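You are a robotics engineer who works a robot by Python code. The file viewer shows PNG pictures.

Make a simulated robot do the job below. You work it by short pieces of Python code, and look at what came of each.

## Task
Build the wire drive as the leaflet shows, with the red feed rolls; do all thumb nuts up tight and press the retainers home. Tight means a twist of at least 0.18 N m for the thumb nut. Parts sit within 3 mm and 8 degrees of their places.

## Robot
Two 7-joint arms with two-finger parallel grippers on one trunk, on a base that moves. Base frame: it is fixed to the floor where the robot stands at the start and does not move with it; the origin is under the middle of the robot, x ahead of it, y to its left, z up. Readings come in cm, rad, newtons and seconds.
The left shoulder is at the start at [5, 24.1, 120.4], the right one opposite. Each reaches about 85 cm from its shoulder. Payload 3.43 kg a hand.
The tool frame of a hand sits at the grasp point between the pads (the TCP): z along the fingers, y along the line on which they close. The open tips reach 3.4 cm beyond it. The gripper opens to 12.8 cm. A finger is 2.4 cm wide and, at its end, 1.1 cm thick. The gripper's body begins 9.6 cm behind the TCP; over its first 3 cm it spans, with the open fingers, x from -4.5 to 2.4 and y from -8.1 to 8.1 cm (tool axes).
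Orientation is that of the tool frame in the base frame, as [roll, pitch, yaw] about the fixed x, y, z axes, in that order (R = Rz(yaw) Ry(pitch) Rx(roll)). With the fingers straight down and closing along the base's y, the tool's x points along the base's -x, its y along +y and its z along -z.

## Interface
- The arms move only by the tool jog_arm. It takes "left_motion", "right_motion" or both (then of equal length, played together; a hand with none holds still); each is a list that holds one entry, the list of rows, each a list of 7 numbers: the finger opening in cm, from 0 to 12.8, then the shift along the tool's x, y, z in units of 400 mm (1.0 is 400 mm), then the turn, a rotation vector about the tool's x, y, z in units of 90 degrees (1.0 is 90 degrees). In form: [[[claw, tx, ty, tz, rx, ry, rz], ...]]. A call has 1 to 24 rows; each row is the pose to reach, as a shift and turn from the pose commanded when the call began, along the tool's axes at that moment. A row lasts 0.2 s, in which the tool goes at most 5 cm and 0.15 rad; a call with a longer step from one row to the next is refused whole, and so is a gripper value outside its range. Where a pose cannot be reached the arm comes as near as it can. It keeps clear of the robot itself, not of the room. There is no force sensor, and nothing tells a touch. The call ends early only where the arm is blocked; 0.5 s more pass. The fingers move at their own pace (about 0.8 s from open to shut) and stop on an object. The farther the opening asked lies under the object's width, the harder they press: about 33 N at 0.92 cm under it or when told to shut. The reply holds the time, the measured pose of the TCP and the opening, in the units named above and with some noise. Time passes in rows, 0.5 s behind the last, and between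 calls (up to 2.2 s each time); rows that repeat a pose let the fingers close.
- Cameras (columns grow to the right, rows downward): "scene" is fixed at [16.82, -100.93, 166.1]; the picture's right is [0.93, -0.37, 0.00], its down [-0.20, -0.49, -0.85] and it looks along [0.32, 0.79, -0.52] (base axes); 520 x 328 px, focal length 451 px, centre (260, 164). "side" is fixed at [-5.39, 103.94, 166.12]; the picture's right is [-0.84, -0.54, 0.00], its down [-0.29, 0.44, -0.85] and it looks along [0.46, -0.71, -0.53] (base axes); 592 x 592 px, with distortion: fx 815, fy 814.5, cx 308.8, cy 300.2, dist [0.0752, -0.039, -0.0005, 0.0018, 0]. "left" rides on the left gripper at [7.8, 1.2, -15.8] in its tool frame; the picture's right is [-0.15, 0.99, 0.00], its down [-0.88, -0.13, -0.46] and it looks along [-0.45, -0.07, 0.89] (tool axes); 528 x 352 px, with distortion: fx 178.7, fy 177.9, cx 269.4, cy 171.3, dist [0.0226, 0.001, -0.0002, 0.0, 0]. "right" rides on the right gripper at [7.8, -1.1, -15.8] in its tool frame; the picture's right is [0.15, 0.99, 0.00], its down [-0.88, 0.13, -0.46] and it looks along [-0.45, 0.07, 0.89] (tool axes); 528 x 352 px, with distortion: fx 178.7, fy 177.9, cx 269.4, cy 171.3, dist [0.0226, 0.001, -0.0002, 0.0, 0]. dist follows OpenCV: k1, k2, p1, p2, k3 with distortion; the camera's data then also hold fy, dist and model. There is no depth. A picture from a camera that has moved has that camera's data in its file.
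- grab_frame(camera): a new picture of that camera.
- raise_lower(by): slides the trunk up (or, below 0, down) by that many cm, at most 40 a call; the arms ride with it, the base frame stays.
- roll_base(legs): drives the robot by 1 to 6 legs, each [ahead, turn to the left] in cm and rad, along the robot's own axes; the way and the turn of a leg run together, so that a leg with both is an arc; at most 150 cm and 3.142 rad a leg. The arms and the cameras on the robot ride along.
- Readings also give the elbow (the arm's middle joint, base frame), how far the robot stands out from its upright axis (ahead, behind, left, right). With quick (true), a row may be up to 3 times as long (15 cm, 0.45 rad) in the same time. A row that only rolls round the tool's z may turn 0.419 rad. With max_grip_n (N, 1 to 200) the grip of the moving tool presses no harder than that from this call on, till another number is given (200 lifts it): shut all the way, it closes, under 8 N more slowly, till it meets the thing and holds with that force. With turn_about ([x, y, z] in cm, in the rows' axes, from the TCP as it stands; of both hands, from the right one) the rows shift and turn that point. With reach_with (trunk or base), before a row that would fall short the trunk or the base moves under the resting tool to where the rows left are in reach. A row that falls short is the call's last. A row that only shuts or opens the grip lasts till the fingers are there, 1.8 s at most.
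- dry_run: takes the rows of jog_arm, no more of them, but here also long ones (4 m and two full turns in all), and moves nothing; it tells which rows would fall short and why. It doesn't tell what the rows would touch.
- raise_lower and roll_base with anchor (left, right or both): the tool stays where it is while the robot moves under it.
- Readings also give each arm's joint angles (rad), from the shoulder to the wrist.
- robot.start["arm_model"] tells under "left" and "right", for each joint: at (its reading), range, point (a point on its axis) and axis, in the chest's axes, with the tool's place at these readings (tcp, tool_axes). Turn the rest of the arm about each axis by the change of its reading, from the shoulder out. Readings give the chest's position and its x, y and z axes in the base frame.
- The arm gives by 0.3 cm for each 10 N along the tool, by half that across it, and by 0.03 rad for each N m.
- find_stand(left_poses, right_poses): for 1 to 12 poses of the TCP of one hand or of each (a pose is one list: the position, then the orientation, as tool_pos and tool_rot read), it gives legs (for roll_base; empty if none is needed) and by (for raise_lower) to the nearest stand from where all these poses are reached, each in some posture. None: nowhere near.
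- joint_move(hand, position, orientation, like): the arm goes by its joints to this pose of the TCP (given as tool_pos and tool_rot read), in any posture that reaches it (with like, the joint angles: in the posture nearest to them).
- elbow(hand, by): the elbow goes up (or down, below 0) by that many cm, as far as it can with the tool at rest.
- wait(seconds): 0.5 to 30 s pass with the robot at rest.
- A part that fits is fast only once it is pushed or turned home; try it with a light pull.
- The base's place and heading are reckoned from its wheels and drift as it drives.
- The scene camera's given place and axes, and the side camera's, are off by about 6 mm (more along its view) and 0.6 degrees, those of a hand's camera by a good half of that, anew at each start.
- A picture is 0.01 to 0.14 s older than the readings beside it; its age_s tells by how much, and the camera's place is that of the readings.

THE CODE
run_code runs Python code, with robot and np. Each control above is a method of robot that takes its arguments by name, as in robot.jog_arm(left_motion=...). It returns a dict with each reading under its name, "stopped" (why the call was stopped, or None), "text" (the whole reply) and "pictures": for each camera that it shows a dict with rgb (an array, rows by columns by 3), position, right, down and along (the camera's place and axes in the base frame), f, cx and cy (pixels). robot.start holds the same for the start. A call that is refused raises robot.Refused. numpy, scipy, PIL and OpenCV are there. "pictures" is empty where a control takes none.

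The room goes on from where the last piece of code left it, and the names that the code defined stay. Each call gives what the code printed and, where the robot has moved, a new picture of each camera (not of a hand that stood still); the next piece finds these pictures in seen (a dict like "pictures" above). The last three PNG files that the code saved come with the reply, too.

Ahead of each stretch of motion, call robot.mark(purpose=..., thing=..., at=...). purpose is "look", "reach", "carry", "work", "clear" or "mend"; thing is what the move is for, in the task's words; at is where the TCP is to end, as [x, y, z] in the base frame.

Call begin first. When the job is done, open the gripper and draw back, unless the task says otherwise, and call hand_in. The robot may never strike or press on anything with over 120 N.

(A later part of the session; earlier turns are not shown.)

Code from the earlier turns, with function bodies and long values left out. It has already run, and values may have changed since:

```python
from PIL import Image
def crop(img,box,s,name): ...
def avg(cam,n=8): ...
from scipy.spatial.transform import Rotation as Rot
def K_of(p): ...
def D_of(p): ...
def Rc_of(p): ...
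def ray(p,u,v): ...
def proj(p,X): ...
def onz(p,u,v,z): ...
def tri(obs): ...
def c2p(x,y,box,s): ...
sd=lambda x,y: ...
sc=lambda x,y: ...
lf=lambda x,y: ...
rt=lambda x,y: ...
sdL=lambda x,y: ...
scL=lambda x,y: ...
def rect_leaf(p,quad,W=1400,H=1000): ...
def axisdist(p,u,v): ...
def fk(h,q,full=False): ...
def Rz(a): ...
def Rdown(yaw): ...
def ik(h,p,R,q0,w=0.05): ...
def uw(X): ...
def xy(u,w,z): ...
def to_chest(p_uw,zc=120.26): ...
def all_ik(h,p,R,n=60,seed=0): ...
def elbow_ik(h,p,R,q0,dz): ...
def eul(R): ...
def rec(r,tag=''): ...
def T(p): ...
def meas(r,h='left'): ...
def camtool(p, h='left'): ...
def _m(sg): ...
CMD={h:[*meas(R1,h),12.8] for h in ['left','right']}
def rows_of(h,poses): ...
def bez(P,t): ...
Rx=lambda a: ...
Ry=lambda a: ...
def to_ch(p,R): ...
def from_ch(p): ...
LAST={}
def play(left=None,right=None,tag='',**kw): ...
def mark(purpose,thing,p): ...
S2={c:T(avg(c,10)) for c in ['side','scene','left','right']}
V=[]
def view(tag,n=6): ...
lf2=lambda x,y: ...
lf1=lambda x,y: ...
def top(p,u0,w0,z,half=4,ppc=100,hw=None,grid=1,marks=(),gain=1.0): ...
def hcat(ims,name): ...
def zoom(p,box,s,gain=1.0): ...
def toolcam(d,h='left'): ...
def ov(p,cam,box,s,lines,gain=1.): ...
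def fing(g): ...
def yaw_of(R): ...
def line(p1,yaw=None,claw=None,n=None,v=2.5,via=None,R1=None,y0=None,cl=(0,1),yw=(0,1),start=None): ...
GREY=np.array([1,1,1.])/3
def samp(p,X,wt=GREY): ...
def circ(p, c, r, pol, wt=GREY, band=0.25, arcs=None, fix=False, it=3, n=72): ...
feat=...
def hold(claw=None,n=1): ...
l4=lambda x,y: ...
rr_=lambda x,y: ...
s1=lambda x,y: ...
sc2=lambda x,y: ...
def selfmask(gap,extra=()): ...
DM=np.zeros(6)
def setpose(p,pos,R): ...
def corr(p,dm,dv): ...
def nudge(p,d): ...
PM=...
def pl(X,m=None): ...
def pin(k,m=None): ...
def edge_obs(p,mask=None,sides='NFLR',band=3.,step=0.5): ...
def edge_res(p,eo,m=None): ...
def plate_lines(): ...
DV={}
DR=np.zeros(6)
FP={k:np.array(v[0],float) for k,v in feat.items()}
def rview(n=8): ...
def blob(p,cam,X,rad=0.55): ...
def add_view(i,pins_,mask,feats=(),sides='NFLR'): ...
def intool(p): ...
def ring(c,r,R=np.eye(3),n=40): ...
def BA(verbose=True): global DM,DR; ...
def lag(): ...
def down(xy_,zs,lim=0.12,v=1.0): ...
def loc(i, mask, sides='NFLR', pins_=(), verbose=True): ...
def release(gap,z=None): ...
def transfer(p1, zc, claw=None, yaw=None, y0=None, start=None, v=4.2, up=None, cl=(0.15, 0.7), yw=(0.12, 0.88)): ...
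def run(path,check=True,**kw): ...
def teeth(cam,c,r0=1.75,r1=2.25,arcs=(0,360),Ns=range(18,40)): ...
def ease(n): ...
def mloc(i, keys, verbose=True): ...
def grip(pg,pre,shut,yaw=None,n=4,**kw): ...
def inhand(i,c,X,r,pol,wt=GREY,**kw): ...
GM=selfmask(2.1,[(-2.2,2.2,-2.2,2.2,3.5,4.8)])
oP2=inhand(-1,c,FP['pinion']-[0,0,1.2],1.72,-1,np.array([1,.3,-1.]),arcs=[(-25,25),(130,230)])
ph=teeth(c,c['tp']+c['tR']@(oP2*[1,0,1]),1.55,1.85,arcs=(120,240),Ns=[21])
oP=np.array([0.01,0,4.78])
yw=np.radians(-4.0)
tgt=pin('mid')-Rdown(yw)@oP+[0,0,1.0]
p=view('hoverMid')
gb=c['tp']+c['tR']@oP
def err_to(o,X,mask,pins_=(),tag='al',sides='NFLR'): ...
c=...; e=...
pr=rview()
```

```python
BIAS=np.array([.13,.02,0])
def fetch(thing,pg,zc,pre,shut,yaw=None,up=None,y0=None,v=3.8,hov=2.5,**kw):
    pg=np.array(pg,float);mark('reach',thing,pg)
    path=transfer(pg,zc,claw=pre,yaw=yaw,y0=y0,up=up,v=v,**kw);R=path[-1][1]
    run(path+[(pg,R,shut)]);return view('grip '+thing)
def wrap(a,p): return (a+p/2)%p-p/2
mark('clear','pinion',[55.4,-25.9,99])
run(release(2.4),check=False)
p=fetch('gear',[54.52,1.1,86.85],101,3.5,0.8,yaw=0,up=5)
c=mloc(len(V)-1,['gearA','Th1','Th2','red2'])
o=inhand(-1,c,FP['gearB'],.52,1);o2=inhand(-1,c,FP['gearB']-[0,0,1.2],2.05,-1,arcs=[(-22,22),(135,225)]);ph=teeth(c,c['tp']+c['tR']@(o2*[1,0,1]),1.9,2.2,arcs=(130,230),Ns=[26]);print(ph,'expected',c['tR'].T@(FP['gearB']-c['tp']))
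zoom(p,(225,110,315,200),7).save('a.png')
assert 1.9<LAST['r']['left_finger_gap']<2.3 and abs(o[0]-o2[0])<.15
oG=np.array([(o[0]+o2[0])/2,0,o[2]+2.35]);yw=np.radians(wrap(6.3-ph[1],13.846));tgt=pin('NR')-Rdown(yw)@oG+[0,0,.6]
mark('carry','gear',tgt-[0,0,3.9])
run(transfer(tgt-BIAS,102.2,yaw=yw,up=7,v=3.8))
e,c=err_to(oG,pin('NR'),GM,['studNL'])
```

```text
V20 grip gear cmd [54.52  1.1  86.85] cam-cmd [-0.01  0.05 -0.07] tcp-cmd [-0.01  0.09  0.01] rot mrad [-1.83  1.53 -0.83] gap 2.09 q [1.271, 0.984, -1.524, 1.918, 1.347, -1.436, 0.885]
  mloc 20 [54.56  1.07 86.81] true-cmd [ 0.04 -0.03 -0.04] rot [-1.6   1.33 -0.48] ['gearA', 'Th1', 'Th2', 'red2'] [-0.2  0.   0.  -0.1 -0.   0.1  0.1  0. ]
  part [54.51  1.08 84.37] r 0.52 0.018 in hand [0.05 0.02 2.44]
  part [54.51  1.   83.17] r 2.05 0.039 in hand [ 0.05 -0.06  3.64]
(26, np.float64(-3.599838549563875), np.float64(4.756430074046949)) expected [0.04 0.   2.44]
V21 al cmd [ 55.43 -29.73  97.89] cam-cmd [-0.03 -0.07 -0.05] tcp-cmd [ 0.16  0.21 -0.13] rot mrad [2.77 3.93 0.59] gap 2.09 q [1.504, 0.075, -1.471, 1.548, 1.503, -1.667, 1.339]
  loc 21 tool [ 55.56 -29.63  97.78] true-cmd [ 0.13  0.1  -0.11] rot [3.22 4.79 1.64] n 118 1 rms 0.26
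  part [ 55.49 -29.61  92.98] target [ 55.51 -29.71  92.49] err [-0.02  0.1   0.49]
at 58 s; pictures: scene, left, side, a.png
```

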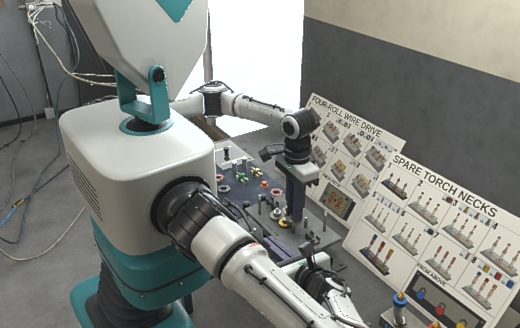

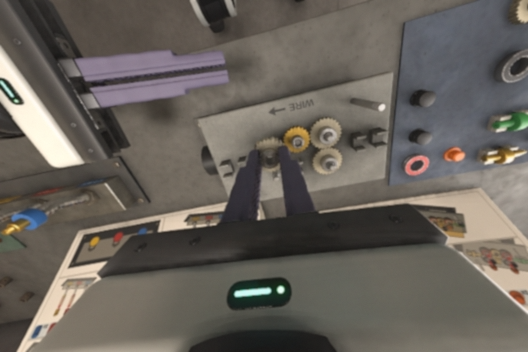

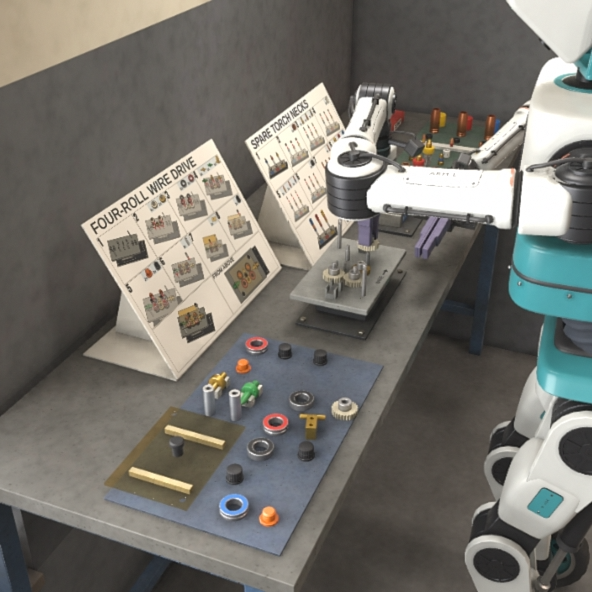

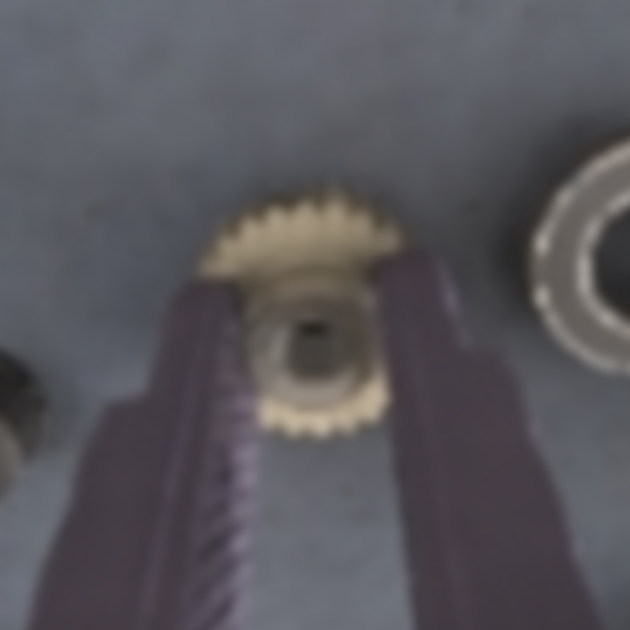

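```python
def insert(dxy,zs,lim=.2,v=1.2,first=.25):
    p0,R,c=CMD['left'];q=p0+[dxy[0],dxy[1],-first]
    for k,z in enumerate(zs):
        path=line([q[0],q[1],z],v=v) if k else [(q,R,c)]+line([q[0],q[1],z],v=v,start=[q,R,c])
        r=play(left=path);d=lag()
        if r['stopped'] or (d[2]>lim and k<len(zs)-1): print('contact at',z);return False
    return True
ok=insert(-.7*e,[95.7,93.8])
e,c=err_to(oG,pin('NR'),GM,['studNL'])
pr=rview();hcat([zoom(V[-1],(225,110,315,200),7,1.3),zoom(pr,(300,95,390,185),7,1.3)],'a.png')
```

```text
cmd [ 55.45 -29.8   95.7 ] cam-cmd [ 0.12 -0.04  0.13] tcp-cmd [-0.05 -0.05 -0.05] rot [ 4.58  2.53 -0.35] gap 2.09
  cmd [ 55.45 -29.8   93.8 ] cam-cmd [ 0.07 -0.05  0.18] tcp-cmd [-0.09  0.03  0.16] rot [ 3.2   3.06 -0.38] gap 2.09
V22 al cmd [ 55.45 -29.8   93.8 ] cam-cmd [ 0.07 -0.05  0.18] tcp-cmd [-0.09  0.03  0.16] rot mrad [ 3.2   3.06 -0.38] gap 2.09 q [1.447, 0.073, -1.532, 1.539, 1.447, -1.599, 1.332]
  loc 22 tool [ 55.62 -29.73  93.92] true-cmd [0.18 0.08 0.12] rot [3.03 4.55 2.12] n 105 1 rms 0.38
  part [ 55.55 -29.71  89.12] target [ 55.51 -29.71  92.49] err [ 0.04  0.   -3.37]
at 60 s; pictures: scene, left, side, a.png
```

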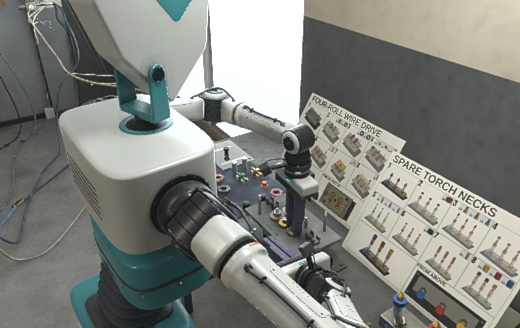

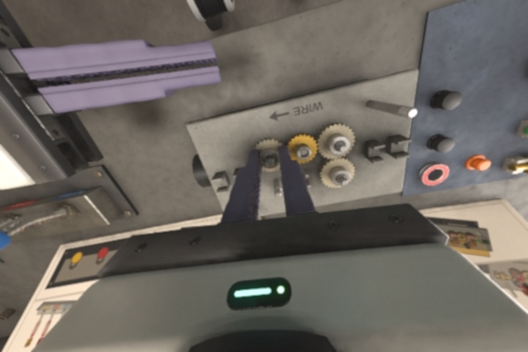

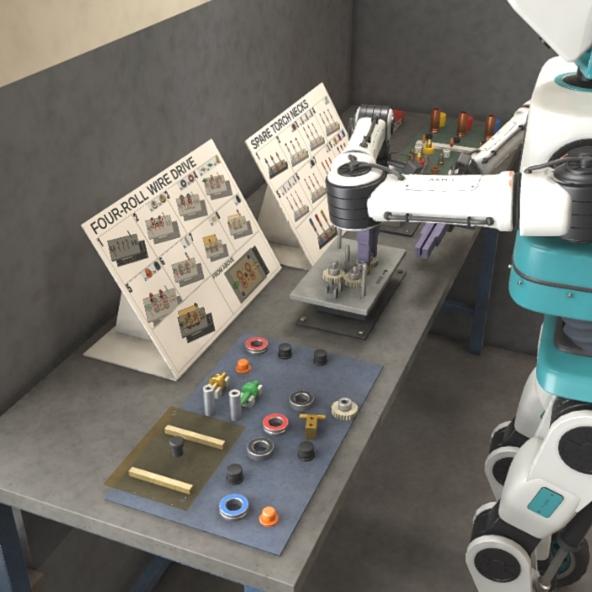

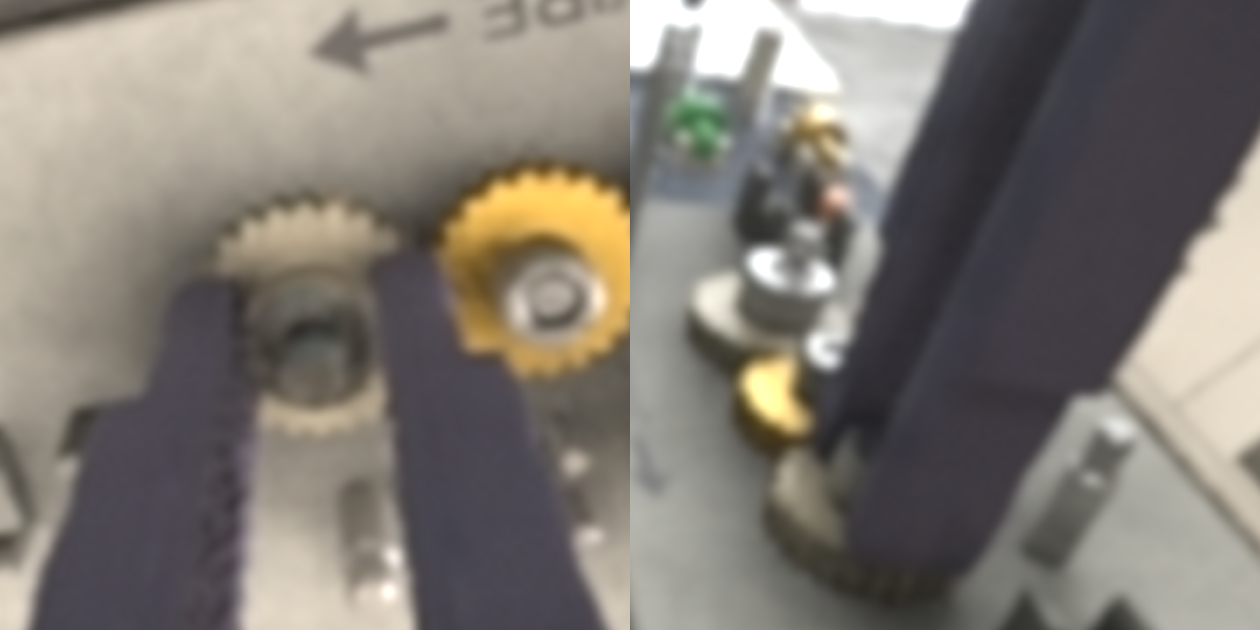

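```python
mark('clear','gear',[55.4,-29.8,99])
run(release(3.0),check=False)
p=fetch('gear',[47.0,6.1,86.85],101,3.5,0.8,yaw=0,up=4.5)
c=mloc(len(V)-1,['gearA','Th1','Th2'])
o=inhand(-1,c,FP['gearA'],.52,1);o2=inhand(-1,c,FP['gearA']-[0,0,1.2],2.05,-1,arcs=[(-22,22),(135,225)]);ph=teeth(c,c['tp']+c['tR']@(o2*[1,0,1]),1.9,2.2,arcs=(130,230),Ns=[26]);print(ph,'expected',c['tR'].T@(FP['gearA']-c['tp']))
zoom(p,(225,110,315,200),7).save('a.png')
assert 1.9<LAST['r']['left_finger_gap']<2.3 and abs(o[0]-o2[0])<.15
oG=np.array([(o[0]+o2[0])/2,0,o[2]+2.35]);yw=np.radians(wrap(0.6-ph[1],13.846));tgt=pin('FR')-Rdown(yw)@oG+[0,0,.6]
mark('carry','gear',tgt-[0,0,3.9])
BIAS=np.array([.15,.06,0])
run(transfer(tgt-BIAS,102.2,yaw=yw,up=7,v=3.8))
e,c=err_to(oG,pin('FR'),GM,['studNL'])
```

```text
V23 grip gear cmd [47.    6.1  86.85] cam-cmd [ 0.08 -0.04 -0.02] tcp-cmd [ 0.07 -0.07  0.07] rot mrad [6.89 1.35 0.74] gap 2.12 q [1.171, 1.269, -1.499, 2.161, 1.293, -1.386, 0.855]
  mloc 23 [47.13  6.01 86.77] true-cmd [ 0.13 -0.09 -0.08] rot [6.7  1.37 0.45] ['gearA', 'Th1', 'Th2'] [ 0.2  0.  -0.1  0.  -0.1  0. ]
  part [47.    6.05 84.35] r 0.55 0.034 in hand [0.13 0.02 2.42]
  part [46.99  6.03 83.15] r 2.04 0.058 in hand [ 0.13 -0.01  3.62]
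(26, np.float64(-1.441996246218975), np.float64(3.6266361702152774)) expected [0.12 0.04 2.42]
V24 al cmd [ 59.55 -29.76  97.86] cam-cmd [ 0.13 -0.13  0.09] tcp-cmd [0.12 0.03 0.04] rot mrad [-1.17 -0.8  -1.21] gap 2.12 q [1.515, 0.035, -1.477, 1.368, 1.496, -1.649, 1.302]
  loc 24 tool [ 59.69 -29.73  97.96] true-cmd [0.14 0.03 0.1 ] rot [ 0.32 -0.36 -0.45] n 123 1 rms 0.25
  part [ 59.56 -29.73  93.19] target [ 59.57 -29.7   92.49] err [-0.01 -0.03  0.7 ]
at 70 s; pictures: scene, left, side, a.png
```

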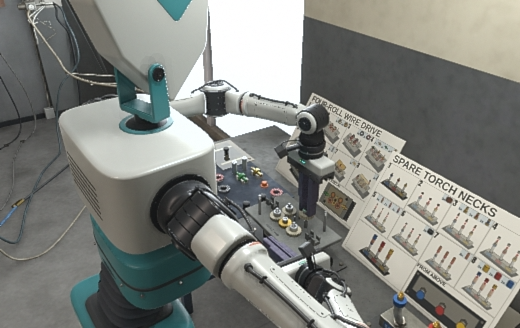

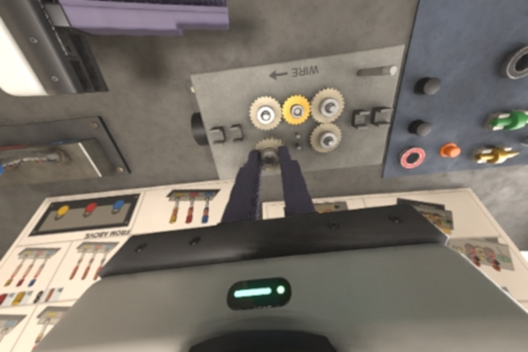

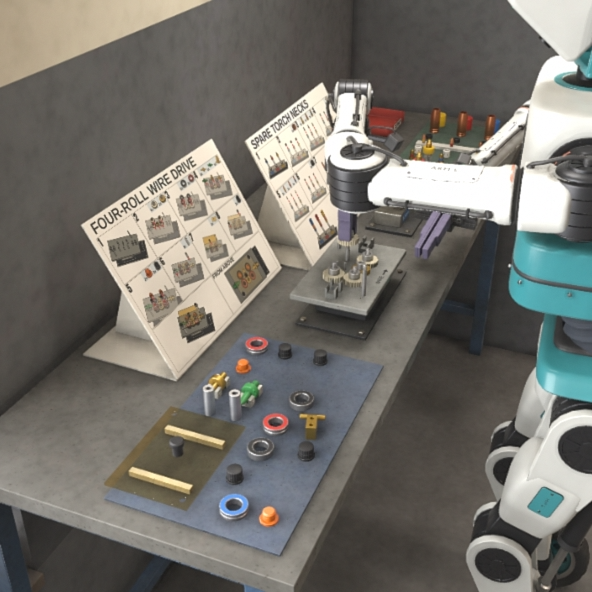

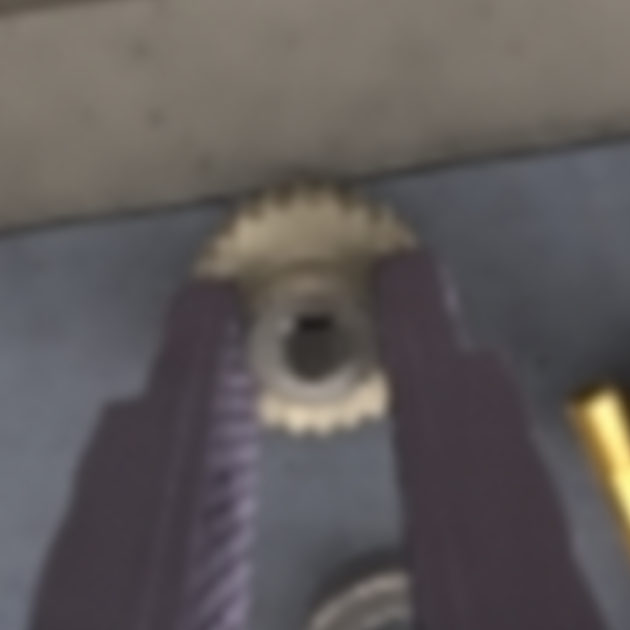

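```python
ok=insert(-.7*e,[94.8,93.8])
e,c=err_to(oG,pin('FR'),GM,['studNL'])
CV={9:mloc(9,['gearB','pinion','red2','Th1','Th2','sp1','sp2','gearC'],False),11:mloc(11,['gearB','pinion','red2','sp1','sp2'],False),15:mloc(15,['gearB','pinion','gearA','Th1','Th2'],False),20:mloc(20,['gearA','Th1','Th2','red2'],False),23:mloc(23,['gearA','Th1','Th2'],False)}
for i in range(6): CV[i]=corr(V[i],DM,DV[i])
ims=[top(CV[i],54.8,13.3,83.45,3,60,hw=10) for i in (9,20,4)]
o=Image.new('RGB',(1200,1080));[o.paste(im,(0,360*k)) for k,im in enumerate(ims)];o.save('a.png')
sdv=T(avg('side',8));zoom(sdv,(225,330,340,470),8).save('b.png')
```

```text
cmd [ 59.56 -29.74  94.8 ] cam-cmd [ 0.09 -0.08  0.07] tcp-cmd [ 0.08 -0.02  0.  ] rot [ 2.07 -2.89  0.91] gap 2.12
  cmd [ 59.56 -29.74  93.8 ] cam-cmd [ 0.08 -0.06  0.26] tcp-cmd [0.01 0.14 0.09] rot [-0.04 -2.8  -0.23] gap 2.12
V25 al cmd [ 59.56 -29.74  93.8 ] cam-cmd [ 0.08 -0.06  0.26] tcp-cmd [0.01 0.14 0.09] rot mrad [-0.04 -2.8  -0.23] gap 2.12 q [1.447, 0.038, -1.518, 1.367, 1.436, -1.592, 1.299]
  loc 25 tool [ 59.65 -29.7   93.93] true-cmd [0.09 0.03 0.13] rot [ 1.08 -0.49 -0.02] n 124 1 rms 0.26
  part [ 59.52 -29.7   89.16] target [ 59.57 -29.7   92.49] err [-0.05  0.   -3.33]
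at 72 s; pictures: scene, left, side, a.png, b.png
```

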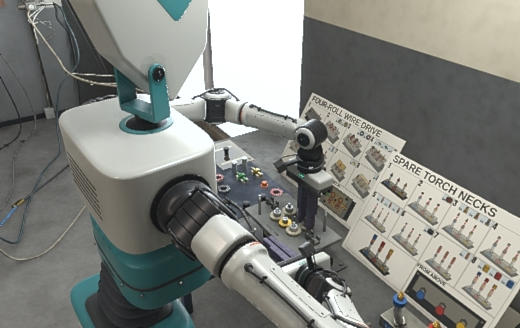

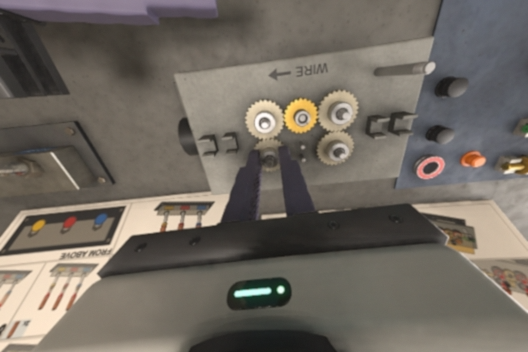

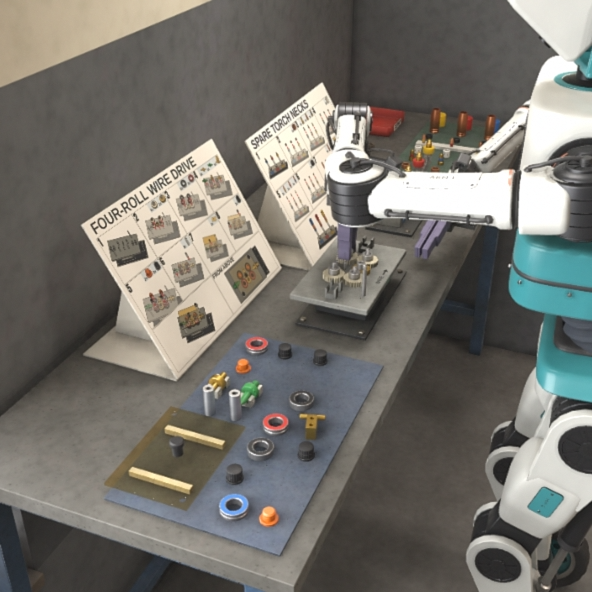

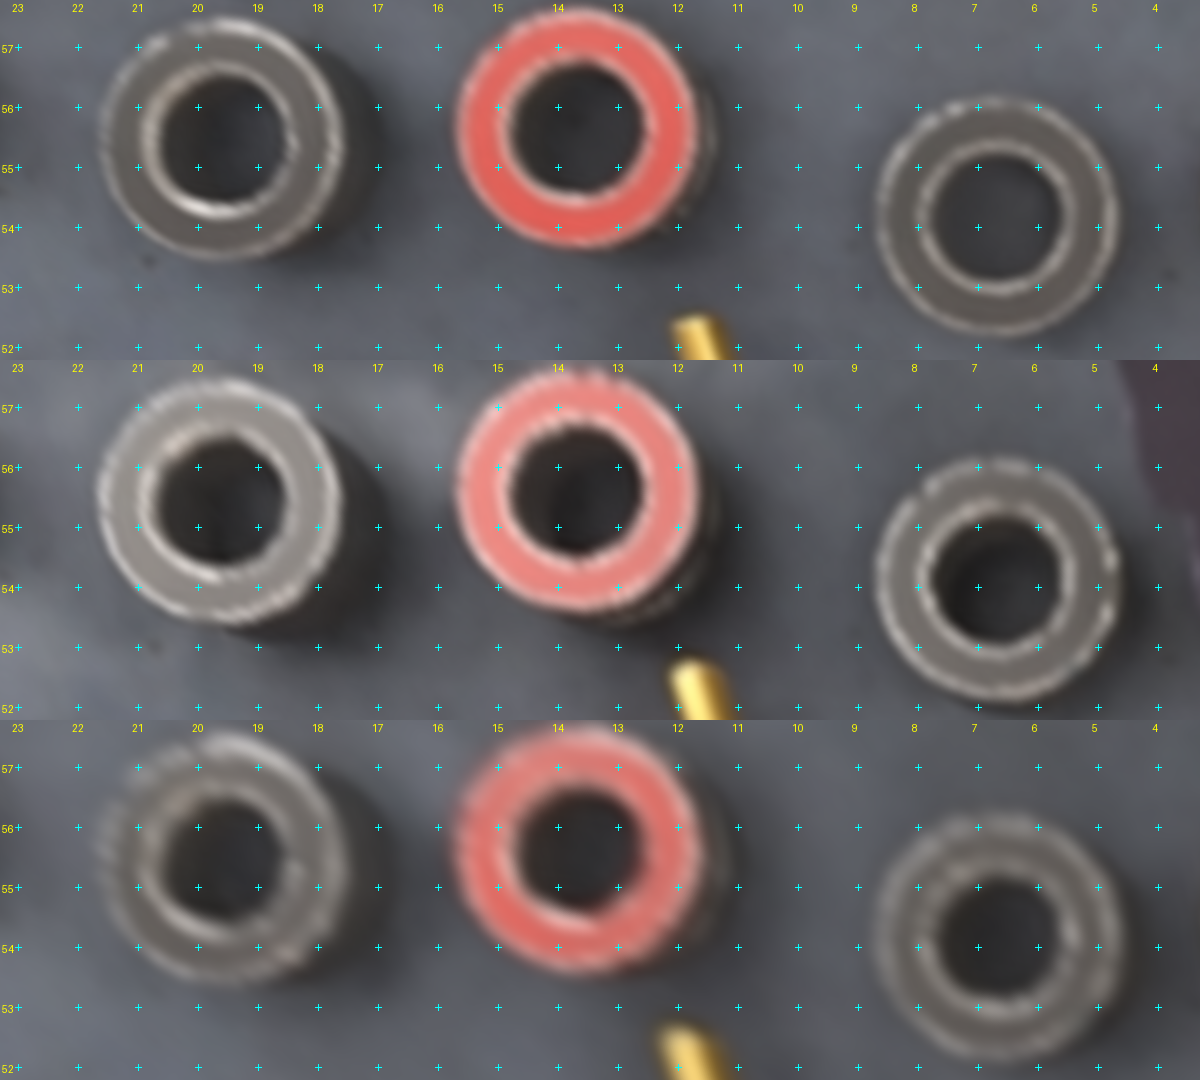

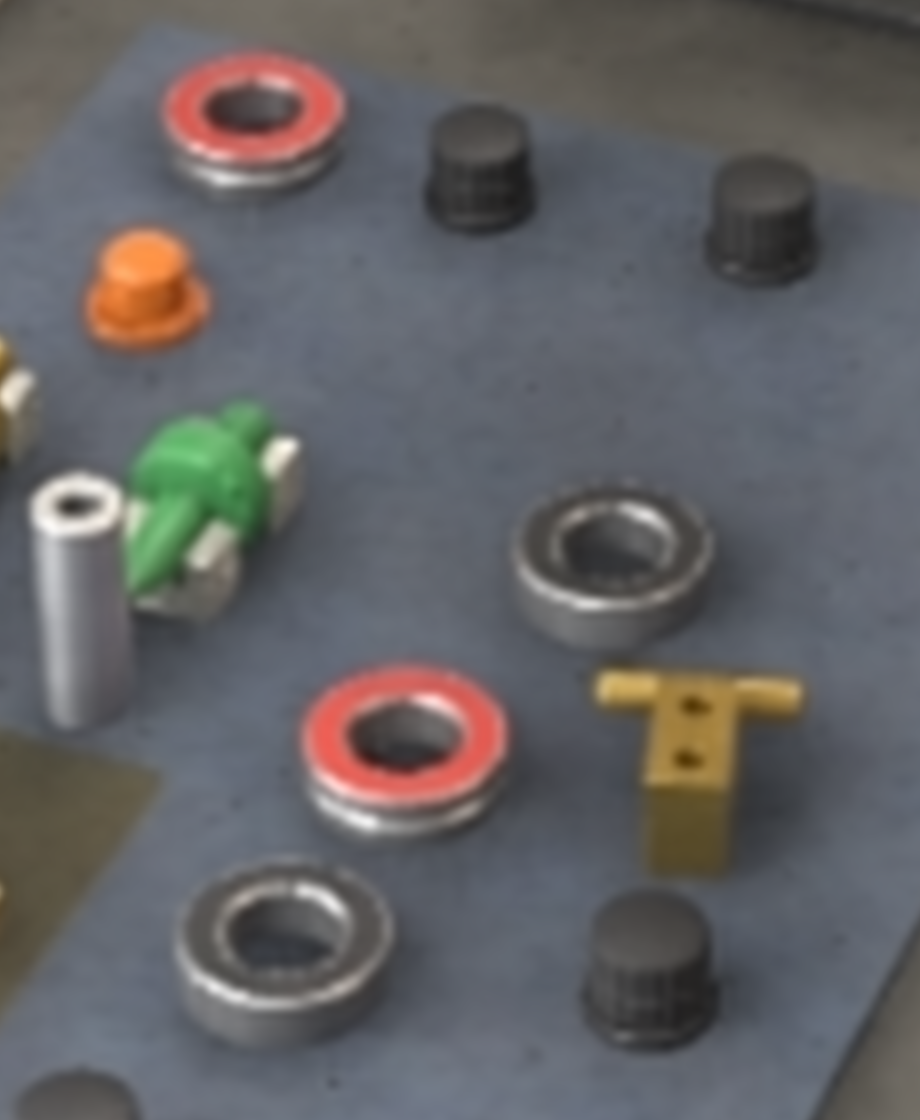

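```python
for i in (6,8,12,13,14,17,19,21,22,24,25): CV[i]=loc(i,GM if i not in(8,14) else selfmask(3.4),verbose=False)
a=[top(CV[i],57.5,-16.5,z,2.5,80,hw=3.7) for i,z in ((5,92.0),(8,92.0),(13,92.0))]
b=[top(CV[i],57.5,-35.3,z,2.5,80,hw=3.7) for i,z in ((5,92.0),(24,92.0),(25,92.0))]
o=Image.new('RGB',(1184,1200));[o.paste(im,(0,400*k)) for k,im in enumerate(a)];[o.paste(im,(592,400*k)) for k,im in enumerate(b)];o.save('a.png')
PR0=nudge(S2['right'],DR);zoom(PR0,(340,170,400,222),18,1.5).save('b.png')
```

```text
at 72 s; pictures: a.png, b.png
```

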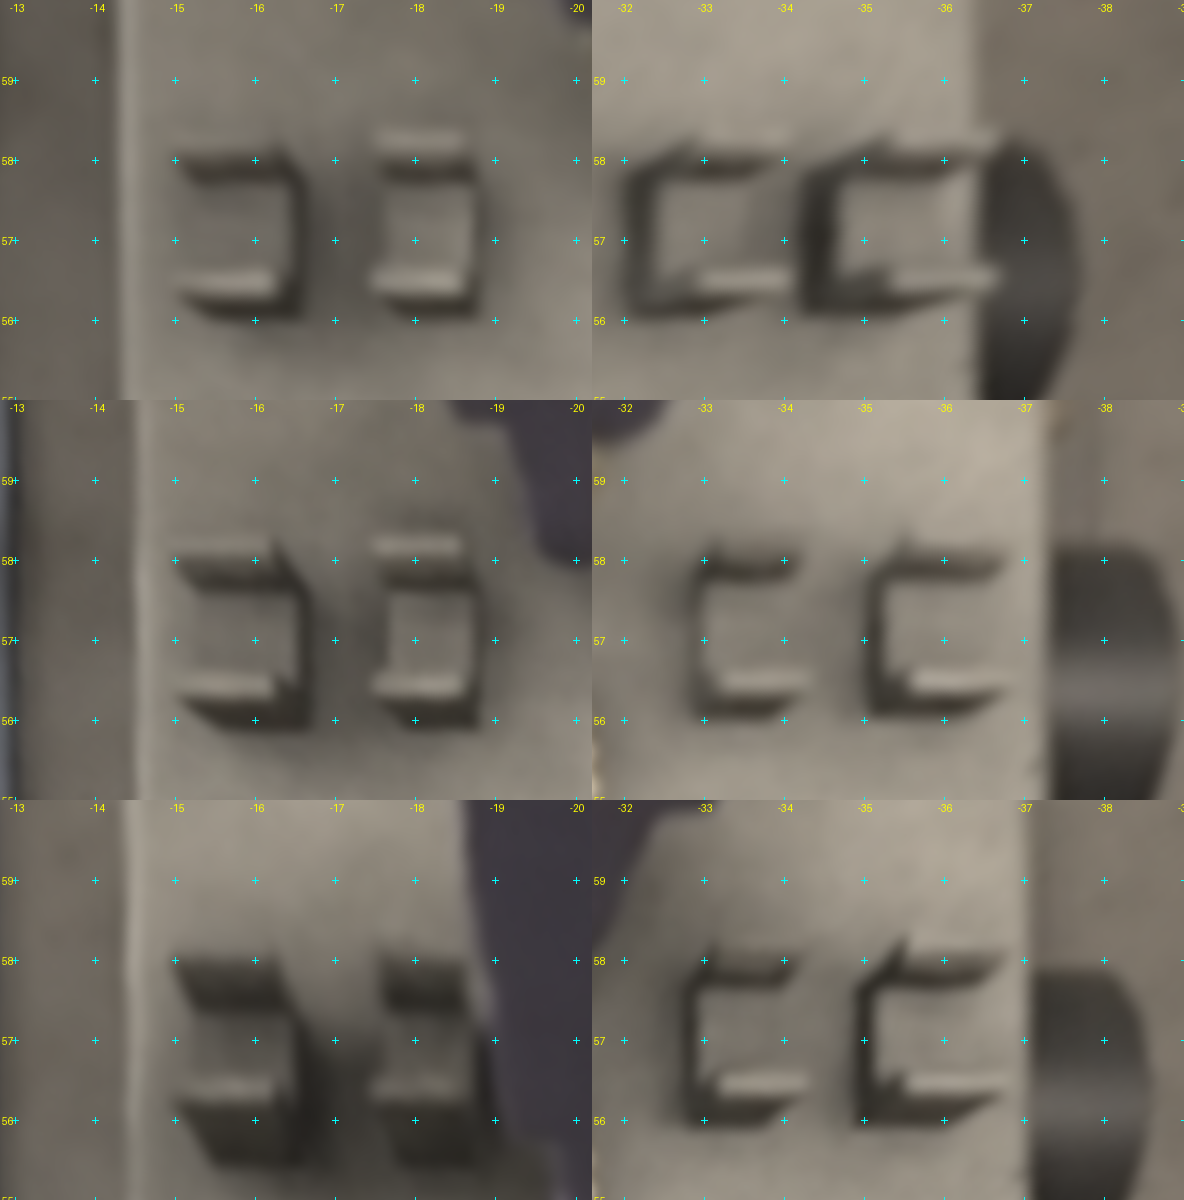

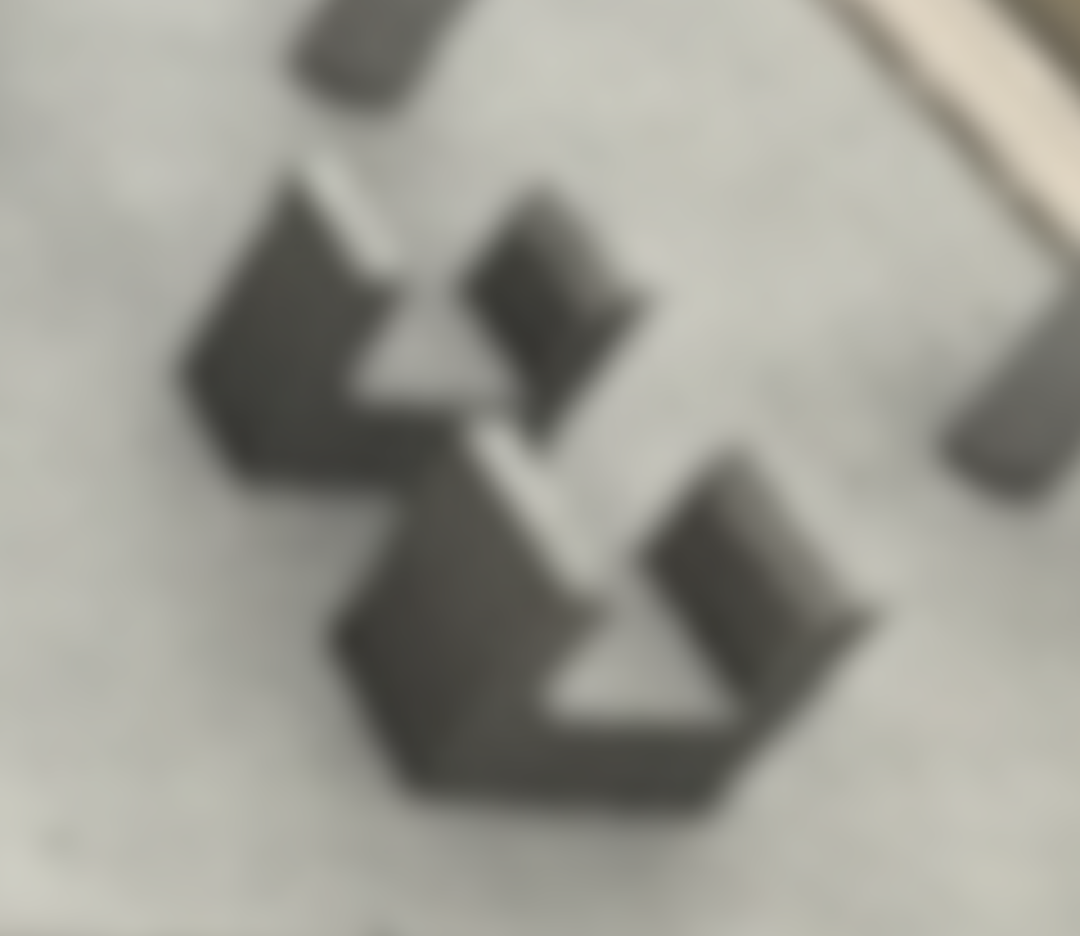

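```python
def tv(i,u,w,z): return (CV[i],proj(CV[i],[u,w,z]))
rz=lambda x,y:(PR0,c2p(x,y,(340,170),18))
for nm,a,b in [('outer near L',(56.45,-35.55),(485,420)),('outer near R',(56.45,-36.85),(600,600)),('inner near L',(56.47,-33.2),(312,155)),('inner near R',(56.47,-34.3),(398,282)),('outer far L',(58.2,-35.55),(745,440)),('outer far R',(58.2,-36.85),(880,610))]:
    print(nm,*tri([tv(25,*a,92),rz(*b)]))
print(onz(PR0,*rz(548,715)[1],90.3),onz(PR0,*rz(740,715)[1],90.3),onz(PR0,*rz(410,800)[1],89.13),onz(PR0,*rz(712,815)[1],89.13),onz(PR0,*rz(325,635)[1],89.13),onz(PR0,*rz(175,378)[1],89.13),onz(PR0,*rz(245,490)[1],89.13))
from shapely.geometry import Point,Polygon,box as sbox
```

```text
outer near L [ 56.63 -35.79  91.4 ] [array([-0.1,  0.2]), array([-0.2, -0. ])]
outer near R [ 56.66 -37.17  91.34] [array([-0.1,  0.3]), array([-0.4, -0. ])]
inner near L [ 56.63 -33.35  91.41] [array([-0.,  0.]), array([-0., -0.])]
inner near R [ 56.68 -34.52  91.36] [array([-0.1,  0.3]), array([-0.4, -0. ])]
outer far L [ 58.42 -35.78  91.37] [array([ 0. , -0.1]), array([0.1, 0. ])]
outer far R [ 58.45 -37.15  91.38] [array([-0.1,  0.2]), array([-0.2, -0. ])]
[ 56.93 -37.18  90.3 ] [ 58.24 -37.09  90.3 ] [ 56.74 -36.94  89.13] [ 58.81 -36.92  89.13] [ 56.79 -35.6   89.13] [ 56.73 -33.22  89.13] [ 56.79 -34.3   89.13]
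Traceback (most recent call last):
  File "code48", line 7, in <module>
    from shapely.geometry import Point,Polygon,box as sbox
ModuleNotFoundError: No module named 'shapely'
at 72 s; pictures: none, as the robot has not moved
```

```python
def rectpts(u0,u1,w0,w1,n=12): return np.array([[u,w] for u in np.linspace(u0,u1,n) for w in np.linspace(w0,w1,n)])
def circpts(u,w,r): return ring([u,w,0],r,n=60)[:,:2]
def clear_(c,yaw,gap,obst,th=1.1):
    best=(9,'')
    for nm,P in obst.items():
        q=(P-np.array(c[:2]))@Rz(yaw)[:2,:2]
        dx=np.abs(q[:,0])-1.2;dy=np.abs(np.abs(q[:,1])-(gap/2+th/2))-th/2
        d=np.where((dx<0)&(dy<0),np.maximum(dx,dy),np.hypot(np.maximum(dx,0),np.maximum(dy,0))).min()
        if d<best[0]: best=(d,nm)
    return best
U0,W0=PM['u'],PM['w']
OB={'pinhub':circpts(*pin('mid')[:2],.75),'d1':circpts(*pin('d1')[:2],.27),'d2':circpts(*pin('d2')[:2],.27),'sNL':circpts(*pin('studNL')[:2],.42),'sFR':circpts(*pin('studFR')[:2],.42),'clipL':rectpts(U0-1.1,U0+1.1,W0+7.4,W0+8.55),'clipR':rectpts(U0-1.1,U0+1.1,W0-8.55,W0-7.4)}
for k,nb in (('NL','FL'),('NR','FR'),('FL','NL'),('FR','NR')):
    for rr in (1.07,2.0):
        ob=dict(OB);ob['nb']=circpts(*pin(nb)[:2],rr)
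        print(k,rr,' '.join(f"{a}:{clear_(pin(k),np.radians(a),4.5,ob)[0]:.2f}{clear_(pin(k),np.radians(a),4.5,ob)[1]}" for a in (-60,-50,-45,-40,-30,-20,-10,0,10,20,30,40,45,50,60)))
for k,X in (('grey1',[54.2,6.68,83.45]),('grey2',[55.45,19.6,83.45]),('red2',FP['red2']),('red1',FP['red1'])):
    for i in {'grey1':(9,11,20),'grey2':(9,2,20),'red2':(9,11,20),'red1':(5,8,13,24)}[k]:
        print(k,i,circ(CV[i],[X[0],X[1],83.45],1.1,1))
```

```text
NL 1.07 -60:-0.18nb -50:0.33nb -45:0.38clipL -40:0.28clipL -30:-0.04pinhub -20:-0.35pinhub -10:-0.35pinhub 0:-0.29pinhub 10:-0.35pinhub 20:-0.35pinhub 30:-0.05pinhub 40:0.49pinhub 45:0.60nb 50:0.34nb 60:-0.17nb
NL 2.0 -60:-0.53nb -50:-0.50nb -45:-0.33nb -40:-0.10nb -30:-0.04pinhub -20:-0.35pinhub -10:-0.35pinhub 0:-0.29pinhub 10:-0.35pinhub 20:-0.35pinhub 30:-0.05pinhub 40:-0.09nb 45:-0.33nb 50:-0.50nb 60:-0.53nb
NR 1.07 -60:-0.18nb -50:0.33nb -45:0.60nb -40:0.50pinhub -30:-0.04pinhub -20:-0.34pinhub -10:-0.35pinhub 0:-0.29pinhub 10:-0.35pinhub 20:-0.35pinhub 30:-0.05pinhub 40:0.27clipR 45:0.37clipR 50:0.34nb 60:-0.17nb
NR 2.0 -60:-0.53nb -50:-0.50nb -45:-0.33nb -40:-0.10nb -30:-0.04pinhub -20:-0.34pinhub -10:-0.35pinhub 0:-0.29pinhub 10:-0.35pinhub 20:-0.35pinhub 30:-0.05pinhub 40:-0.09nb 45:-0.33nb 50:-0.50nb 60:-0.53nb
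FL 1.07 -60:-0.16nb -50:0.33nb -45:0.60nb -40:0.34d1 -30:0.10d1 -20:0.25d1 -10:0.08d2 0:0.18d2 10:0.12d1 20:0.23d2 30:0.07d2 40:0.27clipL 45:0.37clipL 50:0.34nb 60:-0.16nb
FL 2.0 -60:-0.47nb -50:-0.49nb -45:-0.33nb -40:-0.09nb -30:0.10d1 -20:0.25d1 -10:0.08d2 0:0.18d2 10:0.12d1 20:0.23d2 30:0.07d2 40:-0.08nb 45:-0.32nb 50:-0.50nb 60:-0.47nb
FR 1.07 -60:-0.16nb -50:0.33nb -45:0.38clipR -40:0.28clipR -30:0.07d2 -20:0.22d2 -10:0.12d1 0:0.18d1 10:0.08d2 20:0.25d1 30:0.10d1 40:0.33d1 45:0.61nb 50:0.34nb 60:-0.16nb
FR 2.0 -60:-0.47nb -50:-0.49nb -45:-0.33nb -40:-0.09nb -30:0.07d2 -20:0.22d2 -10:0.12d1 0:0.18d1 10:0.08d2 20:0.25d1 30:0.10d1 40:-0.08nb 45:-0.32nb 50:-0.50nb 60:-0.47nb
grey1 9 (array([54.17,  6.69, 83.45]), np.float64(1.0877471451426581), 0.012967006324297516)
grey1 11 (array([54.18,  6.69, 83.45]), np.float64(1.0967134305803126), 0.0004274757058205303)
grey1 20 (array([54.13,  6.68, 83.45]), np.float64(1.0848078205098173), 0.014590375916607234)
grey2 9 (array([55.45, 19.59, 83.45]), np.float64(1.0694768827642305), 0.015732200180678703)
grey2 2 (array([55.34, 19.67, 83.45]), np.float64(1.1184571999652306), 0.13248321267119537)
grey2 20 (array([55.42, 19.63, 83.45]), np.float64(1.0834415605003067), 0.019681440469021677)
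red2 9 (array([55.64, 13.67, 83.45]), np.float64(1.0985699690606212), 0.015645952624618844)
red2 11 (array([55.65, 13.67, 83.45]), np.float64(1.0999254129840539), 0.014706556404006746)
red2 20 (array([55.61, 13.69, 83.45]), np.float64(1.098395554583988), 0.015183227353374398)
red1 5 (array([67.43, -4.58, 83.45]), np.float64(1.030291230856807), 0.01357669243292985)
red1 8 (array([67.38, -4.56, 83.45]), np.float64(1.0626943130800197), 0.031039431330493365)
red1 13 (array([67.49, -4.55, 83.45]), np.float64(1.0498656798956916), 0.018949445794693532)
red1 24 (array([67.44, -4.61, 83.45]), np.float64(1.0743599388630571), 0.030261852522337703)
at 72 s; pictures: none, as the robot has not moved
```

```python
tc=toolcam(DM)
def onx(u,v,x):
    d=ray(tc,u,v);return tc['position']+d*(x-tc['position'][0])/d[0]
print([onx(*c2p(x,y,(225,110),7),1.2) for x,y in [(447,245),(510,245),(553,340),(598,345),(160,287),(108,295),(63,408),(18,420)]])
print([onx(*c2p(x,y,(120,125),4.5),1.2) for x,y in [(962,62),(1040,120),(1072,120),(1200,215),(1340,330)]])
def cyl(u,w,r,z0,z1): return np.concatenate([ring([u,w,z],r,n=20) for z in np.linspace(z0,z1,max(2,int((z1-z0)/.5)+1))]+[[[u,w,z1]]])
def boxp(u0,u1,w0,w1,z1): P=rectpts(u0,u1,w0,w1,7);return np.c_[P,np.full(len(P),z1)]
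W3={k:cyl(*pin(k)[:2],.42 if k[0]!='d' else .27,89.2,pin(k)[2]) for k in ['NL','NR','FL','FR','d1','d2','studNL','studFR']}
W3.update({'hub'+k:cyl(*pin(k)[:2],1.06,90.3,91.5) for k in ['NL','NR','FL','FR']});W3['hubmid']=cyl(*pin('mid')[:2],.75,90.3,91.5)
for s,nm in((1,'L'),(-1,'R')):
    W3['clip'+nm]=np.concatenate([boxp(U0-1.1,U0+1.1,W0+s*7.4,W0+s*8.55,91.4),boxp(U0-1.1,U0+1.1,W0+s*9.88,W0+s*11.2,91.4)])
MAT={'grey1':(54.16,6.69,2,83.45),'grey2':(55.43,19.61,2,83.45),'red2':(55.63,13.68,2,83.45),'red1':(67.44,-4.58,2,83.45),'blue':(53.79,31.7,2,83.45),'sp1':(62.43,14.0,.75,87.2),'sp2':(66.72,14.39,.75,87.2),
'ret1':(66.9,2.1,1.3,83.7),'ret2':(48.7,31.4,1.3,83.7),'nut1':(62.1,-4.5,1.2,84.1),'nut2':(55.6,-5,1.2,84.1),'nut3':(48.8,18,1.2,84.1),'nut4':(56.3,26.3,1.2,84.1),'green':(62.3,8.7,1.2,84.3),'brass':(68.1,8.9,1.2,84.3),'knob':(65.7,26.3,1,86.3)}
for k,(u,w,r_,z) in MAT.items(): W3[k]=cyl(u,w,r_,82.1,z)
W3['T']=np.concatenate([cyl(50.24,12.08,1,83,84.6),cyl(49.77,13.6,1.1,83,84.6),cyl(52.2,11.6,.4,84,84.6),cyl(48.7,10.5,.4,84,84.6)])
def sdbox(q,c,h):
    d=np.abs(q-c)-h;return np.linalg.norm(np.maximum(d,0),axis=1)+np.minimum(d.max(1),0)
def clr(path,gap=None,held=None,skip=(),skip_held=(),start=None,top=3):
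    ps=[start or CMD['left']]+list(path);best={}
    for (p0,R0,c0),(p1,R1,c1) in zip(ps[:-1],ps[1:]):
        rv=Rot.from_matrix(R1@R0.T).as_rotvec()
        for t in (.25,.5,.75,1):
            p=p0+(p1-p0)*t;R=Rot.from_rotvec(rv*t).as_matrix()@R0;g=c0+(c1-c0)*t;g=max(g,gap or 0)
            for k,P in W3.items():
                if k in skip or np.linalg.norm(P[0,:2]-p[:2])>16: continue
                q=(P-p)@R;qa=q.copy();qa[:,1]=np.abs(qa[:,1])
                d=min(sdbox(qa,[0,g/2+.55,1.2],[1.2,.55,2.2]).min(),sdbox(qa,[0,g/2+FTH/2,(FZ-9.6)/2],[1.25,FTH/2,(FZ+9.6)/2]).min())
                if held is not None and k not in skip_held: d=min(d,held(q).min())
                if d<best.get(k,9): best[k]=d
    return [(k,round(float(d),2)) for k,d in sorted(best.items(),key=lambda a:a[1])[:top]]
def hcyl(r,z0,z1):
    def f(q):
        d=np.c_[np.hypot(q[:,0],q[:,1])-r,np.abs(q[:,2]-(z0+z1)/2)-(z1-z0)/2];return np.linalg.norm(np.maximum(d,0),axis=1)+np.minimum(d.max(1),0)
    return f
def transfer(p1,zc,claw=None,yaw=None,y0=None,start=None,v=4.2,up=None,dn=None,cl=(0.15,.7),yw=(0.12,.85),bow=(0,0)):
    p0,R0,c0=start or CMD['left'];p1=np.array(p1,float);c1=c0 if claw is None else claw
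    a=np.array([p0[0],p0[1],max(zc,p0[2])]);b=np.array([p1[0],p1[1],max(zc,p1[2])]);Lh=np.linalg.norm(b-a);m=(a+b)/2+np.r_[bow,0]
    da=(m-a)/max(np.linalg.norm(m-a),1e-6);db=(b-m)/max(np.linalg.norm(b-m),1e-6)
    r0=min(max(a[2]-p0[2]-(up if up is not None else 0.45*(a[2]-p0[2])),0),Lh/2);r1=min(max(b[2]-p1[2]-(dn if dn is not None else 0.3*(b[2]-p1[2])),0),Lh/2)
    A_=a+da*min(1.3*r0,Lh/2);B_=b-db*min(1.3*r1,Lh/2);tt=np.linspace(0,1,20)
    C=[p0]+[bez([a-[0,0,r0],a,A_],t) for t in tt]+[bez([A_,m,B_],t) for t in tt]+[bez([B_,b,b-[0,0,r1]],t) for t in tt]+[p1]
    C=np.array(C);s=np.r_[0,np.cumsum(np.linalg.norm(np.diff(C,axis=0),axis=1)+1e-9)]
    if yaw is None: rv=np.zeros(3)
    elif y0 is None: rv=Rot.from_matrix(Rdown(yaw)@R0.T).as_rotvec()
    else: rv=np.array([0,0,yaw-y0])
    n=int(max(3,np.ceil(1.4*s[-1]/v),np.ceil(1.4*np.linalg.norm(rv)/0.147/(yw[1]-yw[0]))));out=[]
    for e in ease(n):
        fy=np.clip((e-yw[0])/(yw[1]-yw[0]),0,1);fc=np.clip((e-cl[0])/(cl[1]-cl[0]),0,1)
        out.append((np.array([np.interp(e*s[-1],s,C[:,k]) for k in range(3)]),Rot.from_rotvec(rv*fy).as_matrix()@R0,c0+(c1-c0)*fc))
    return out
```

```text
[array([1.2 , 2.29, 3.34]), array([1.2 , 3.24, 2.91]), array([ 1.2 ,  3.26, -0.9 ]), array([ 1.2 ,  3.76, -1.25]), array([ 1.2 , -2.37,  3.3 ]), array([ 1.2 , -3.23,  3.27]), array([ 1.2 , -3.22, -0.92]), array([ 1.2 , -3.79, -1.11])]
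[array([1.2 , 7.19, 3.22]), array([ 1.2 ,  7.43, -0.83]), array([ 1.2 ,  7.95, -1.04]), array([ 1.2 ,  8.06, -5.08]), array([ 1.2 ,  7.98, -7.98])]
at 72 s; pictures: none, as the robot has not moved
```

```python
FTH,FZ=1.7,-0.8
D=np.radians
def fetch(thing,pg,zc,pre,shut,key=None,rel=None,relthing=None,**kw):
    pg=np.array(pg,float);kw.setdefault('v',4.0)
    path=transfer(pg,zc,claw=pre,**kw);R=path[-1][1];cl_=clr(path,skip=[key]);print('rows',len(path),'clear',cl_)
    assert cl_[0][1]>0.12
    mark('reach',thing,pg);run(path+[(pg,R,shut)]);W3.pop(key,None);return view('grip '+thing)
mark('clear','gear',[59.6,-29.7,99])
run(release(3.0),check=False)
p=fetch('red feed roll',[55.6,13.7,85.75],101,5.2,2.9,key='red2',yaw=D(43),up=4.5,dn=3,cl=(.25,.7))
feat['grey1']=([54.16,6.69,83.45],1.09,1,GREY);feat['grey2']=([55.43,19.61,83.45],1.09,1,GREY);FP['grey1']=np.array(feat['grey1'][0]);FP['grey2']=np.array(feat['grey2'][0])
c=mloc(len(V)-1,['Th1','Th2','grey1','blue'])
o=inhand(-1,c,[55.63,13.68,83.45],1.1,1)
zoom(p,(225,110,315,200),7).save('a.png')
```

```text
rows 21 clear [('hubFR', 0.41), ('grey2', 0.87), ('clipR', 0.93)]
V26 grip red feed roll cmd [55.6  13.7  85.75] cam-cmd [ 0.02 -0.05  0.07] tcp-cmd [ 0.1  -0.02  0.02] rot mrad [0.1  1.82 2.56] gap 3.81 q [1.26, 1.183, -1.527, 1.726, 1.415, -1.351, 1.25]
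  mloc 26 [55.54 13.59 85.87] true-cmd [-0.06 -0.11  0.12] rot [-0.07  1.92  2.27] ['Th1', 'Th2', 'grey1'] [ 0.1  0.   0.   0.  -0.1 -0.1]
  part [55.65 13.67 83.45] r 1.1 0.014 in hand [-0.13 -0.02  2.42]
at 78 s; pictures: scene, left, side, a.png
```

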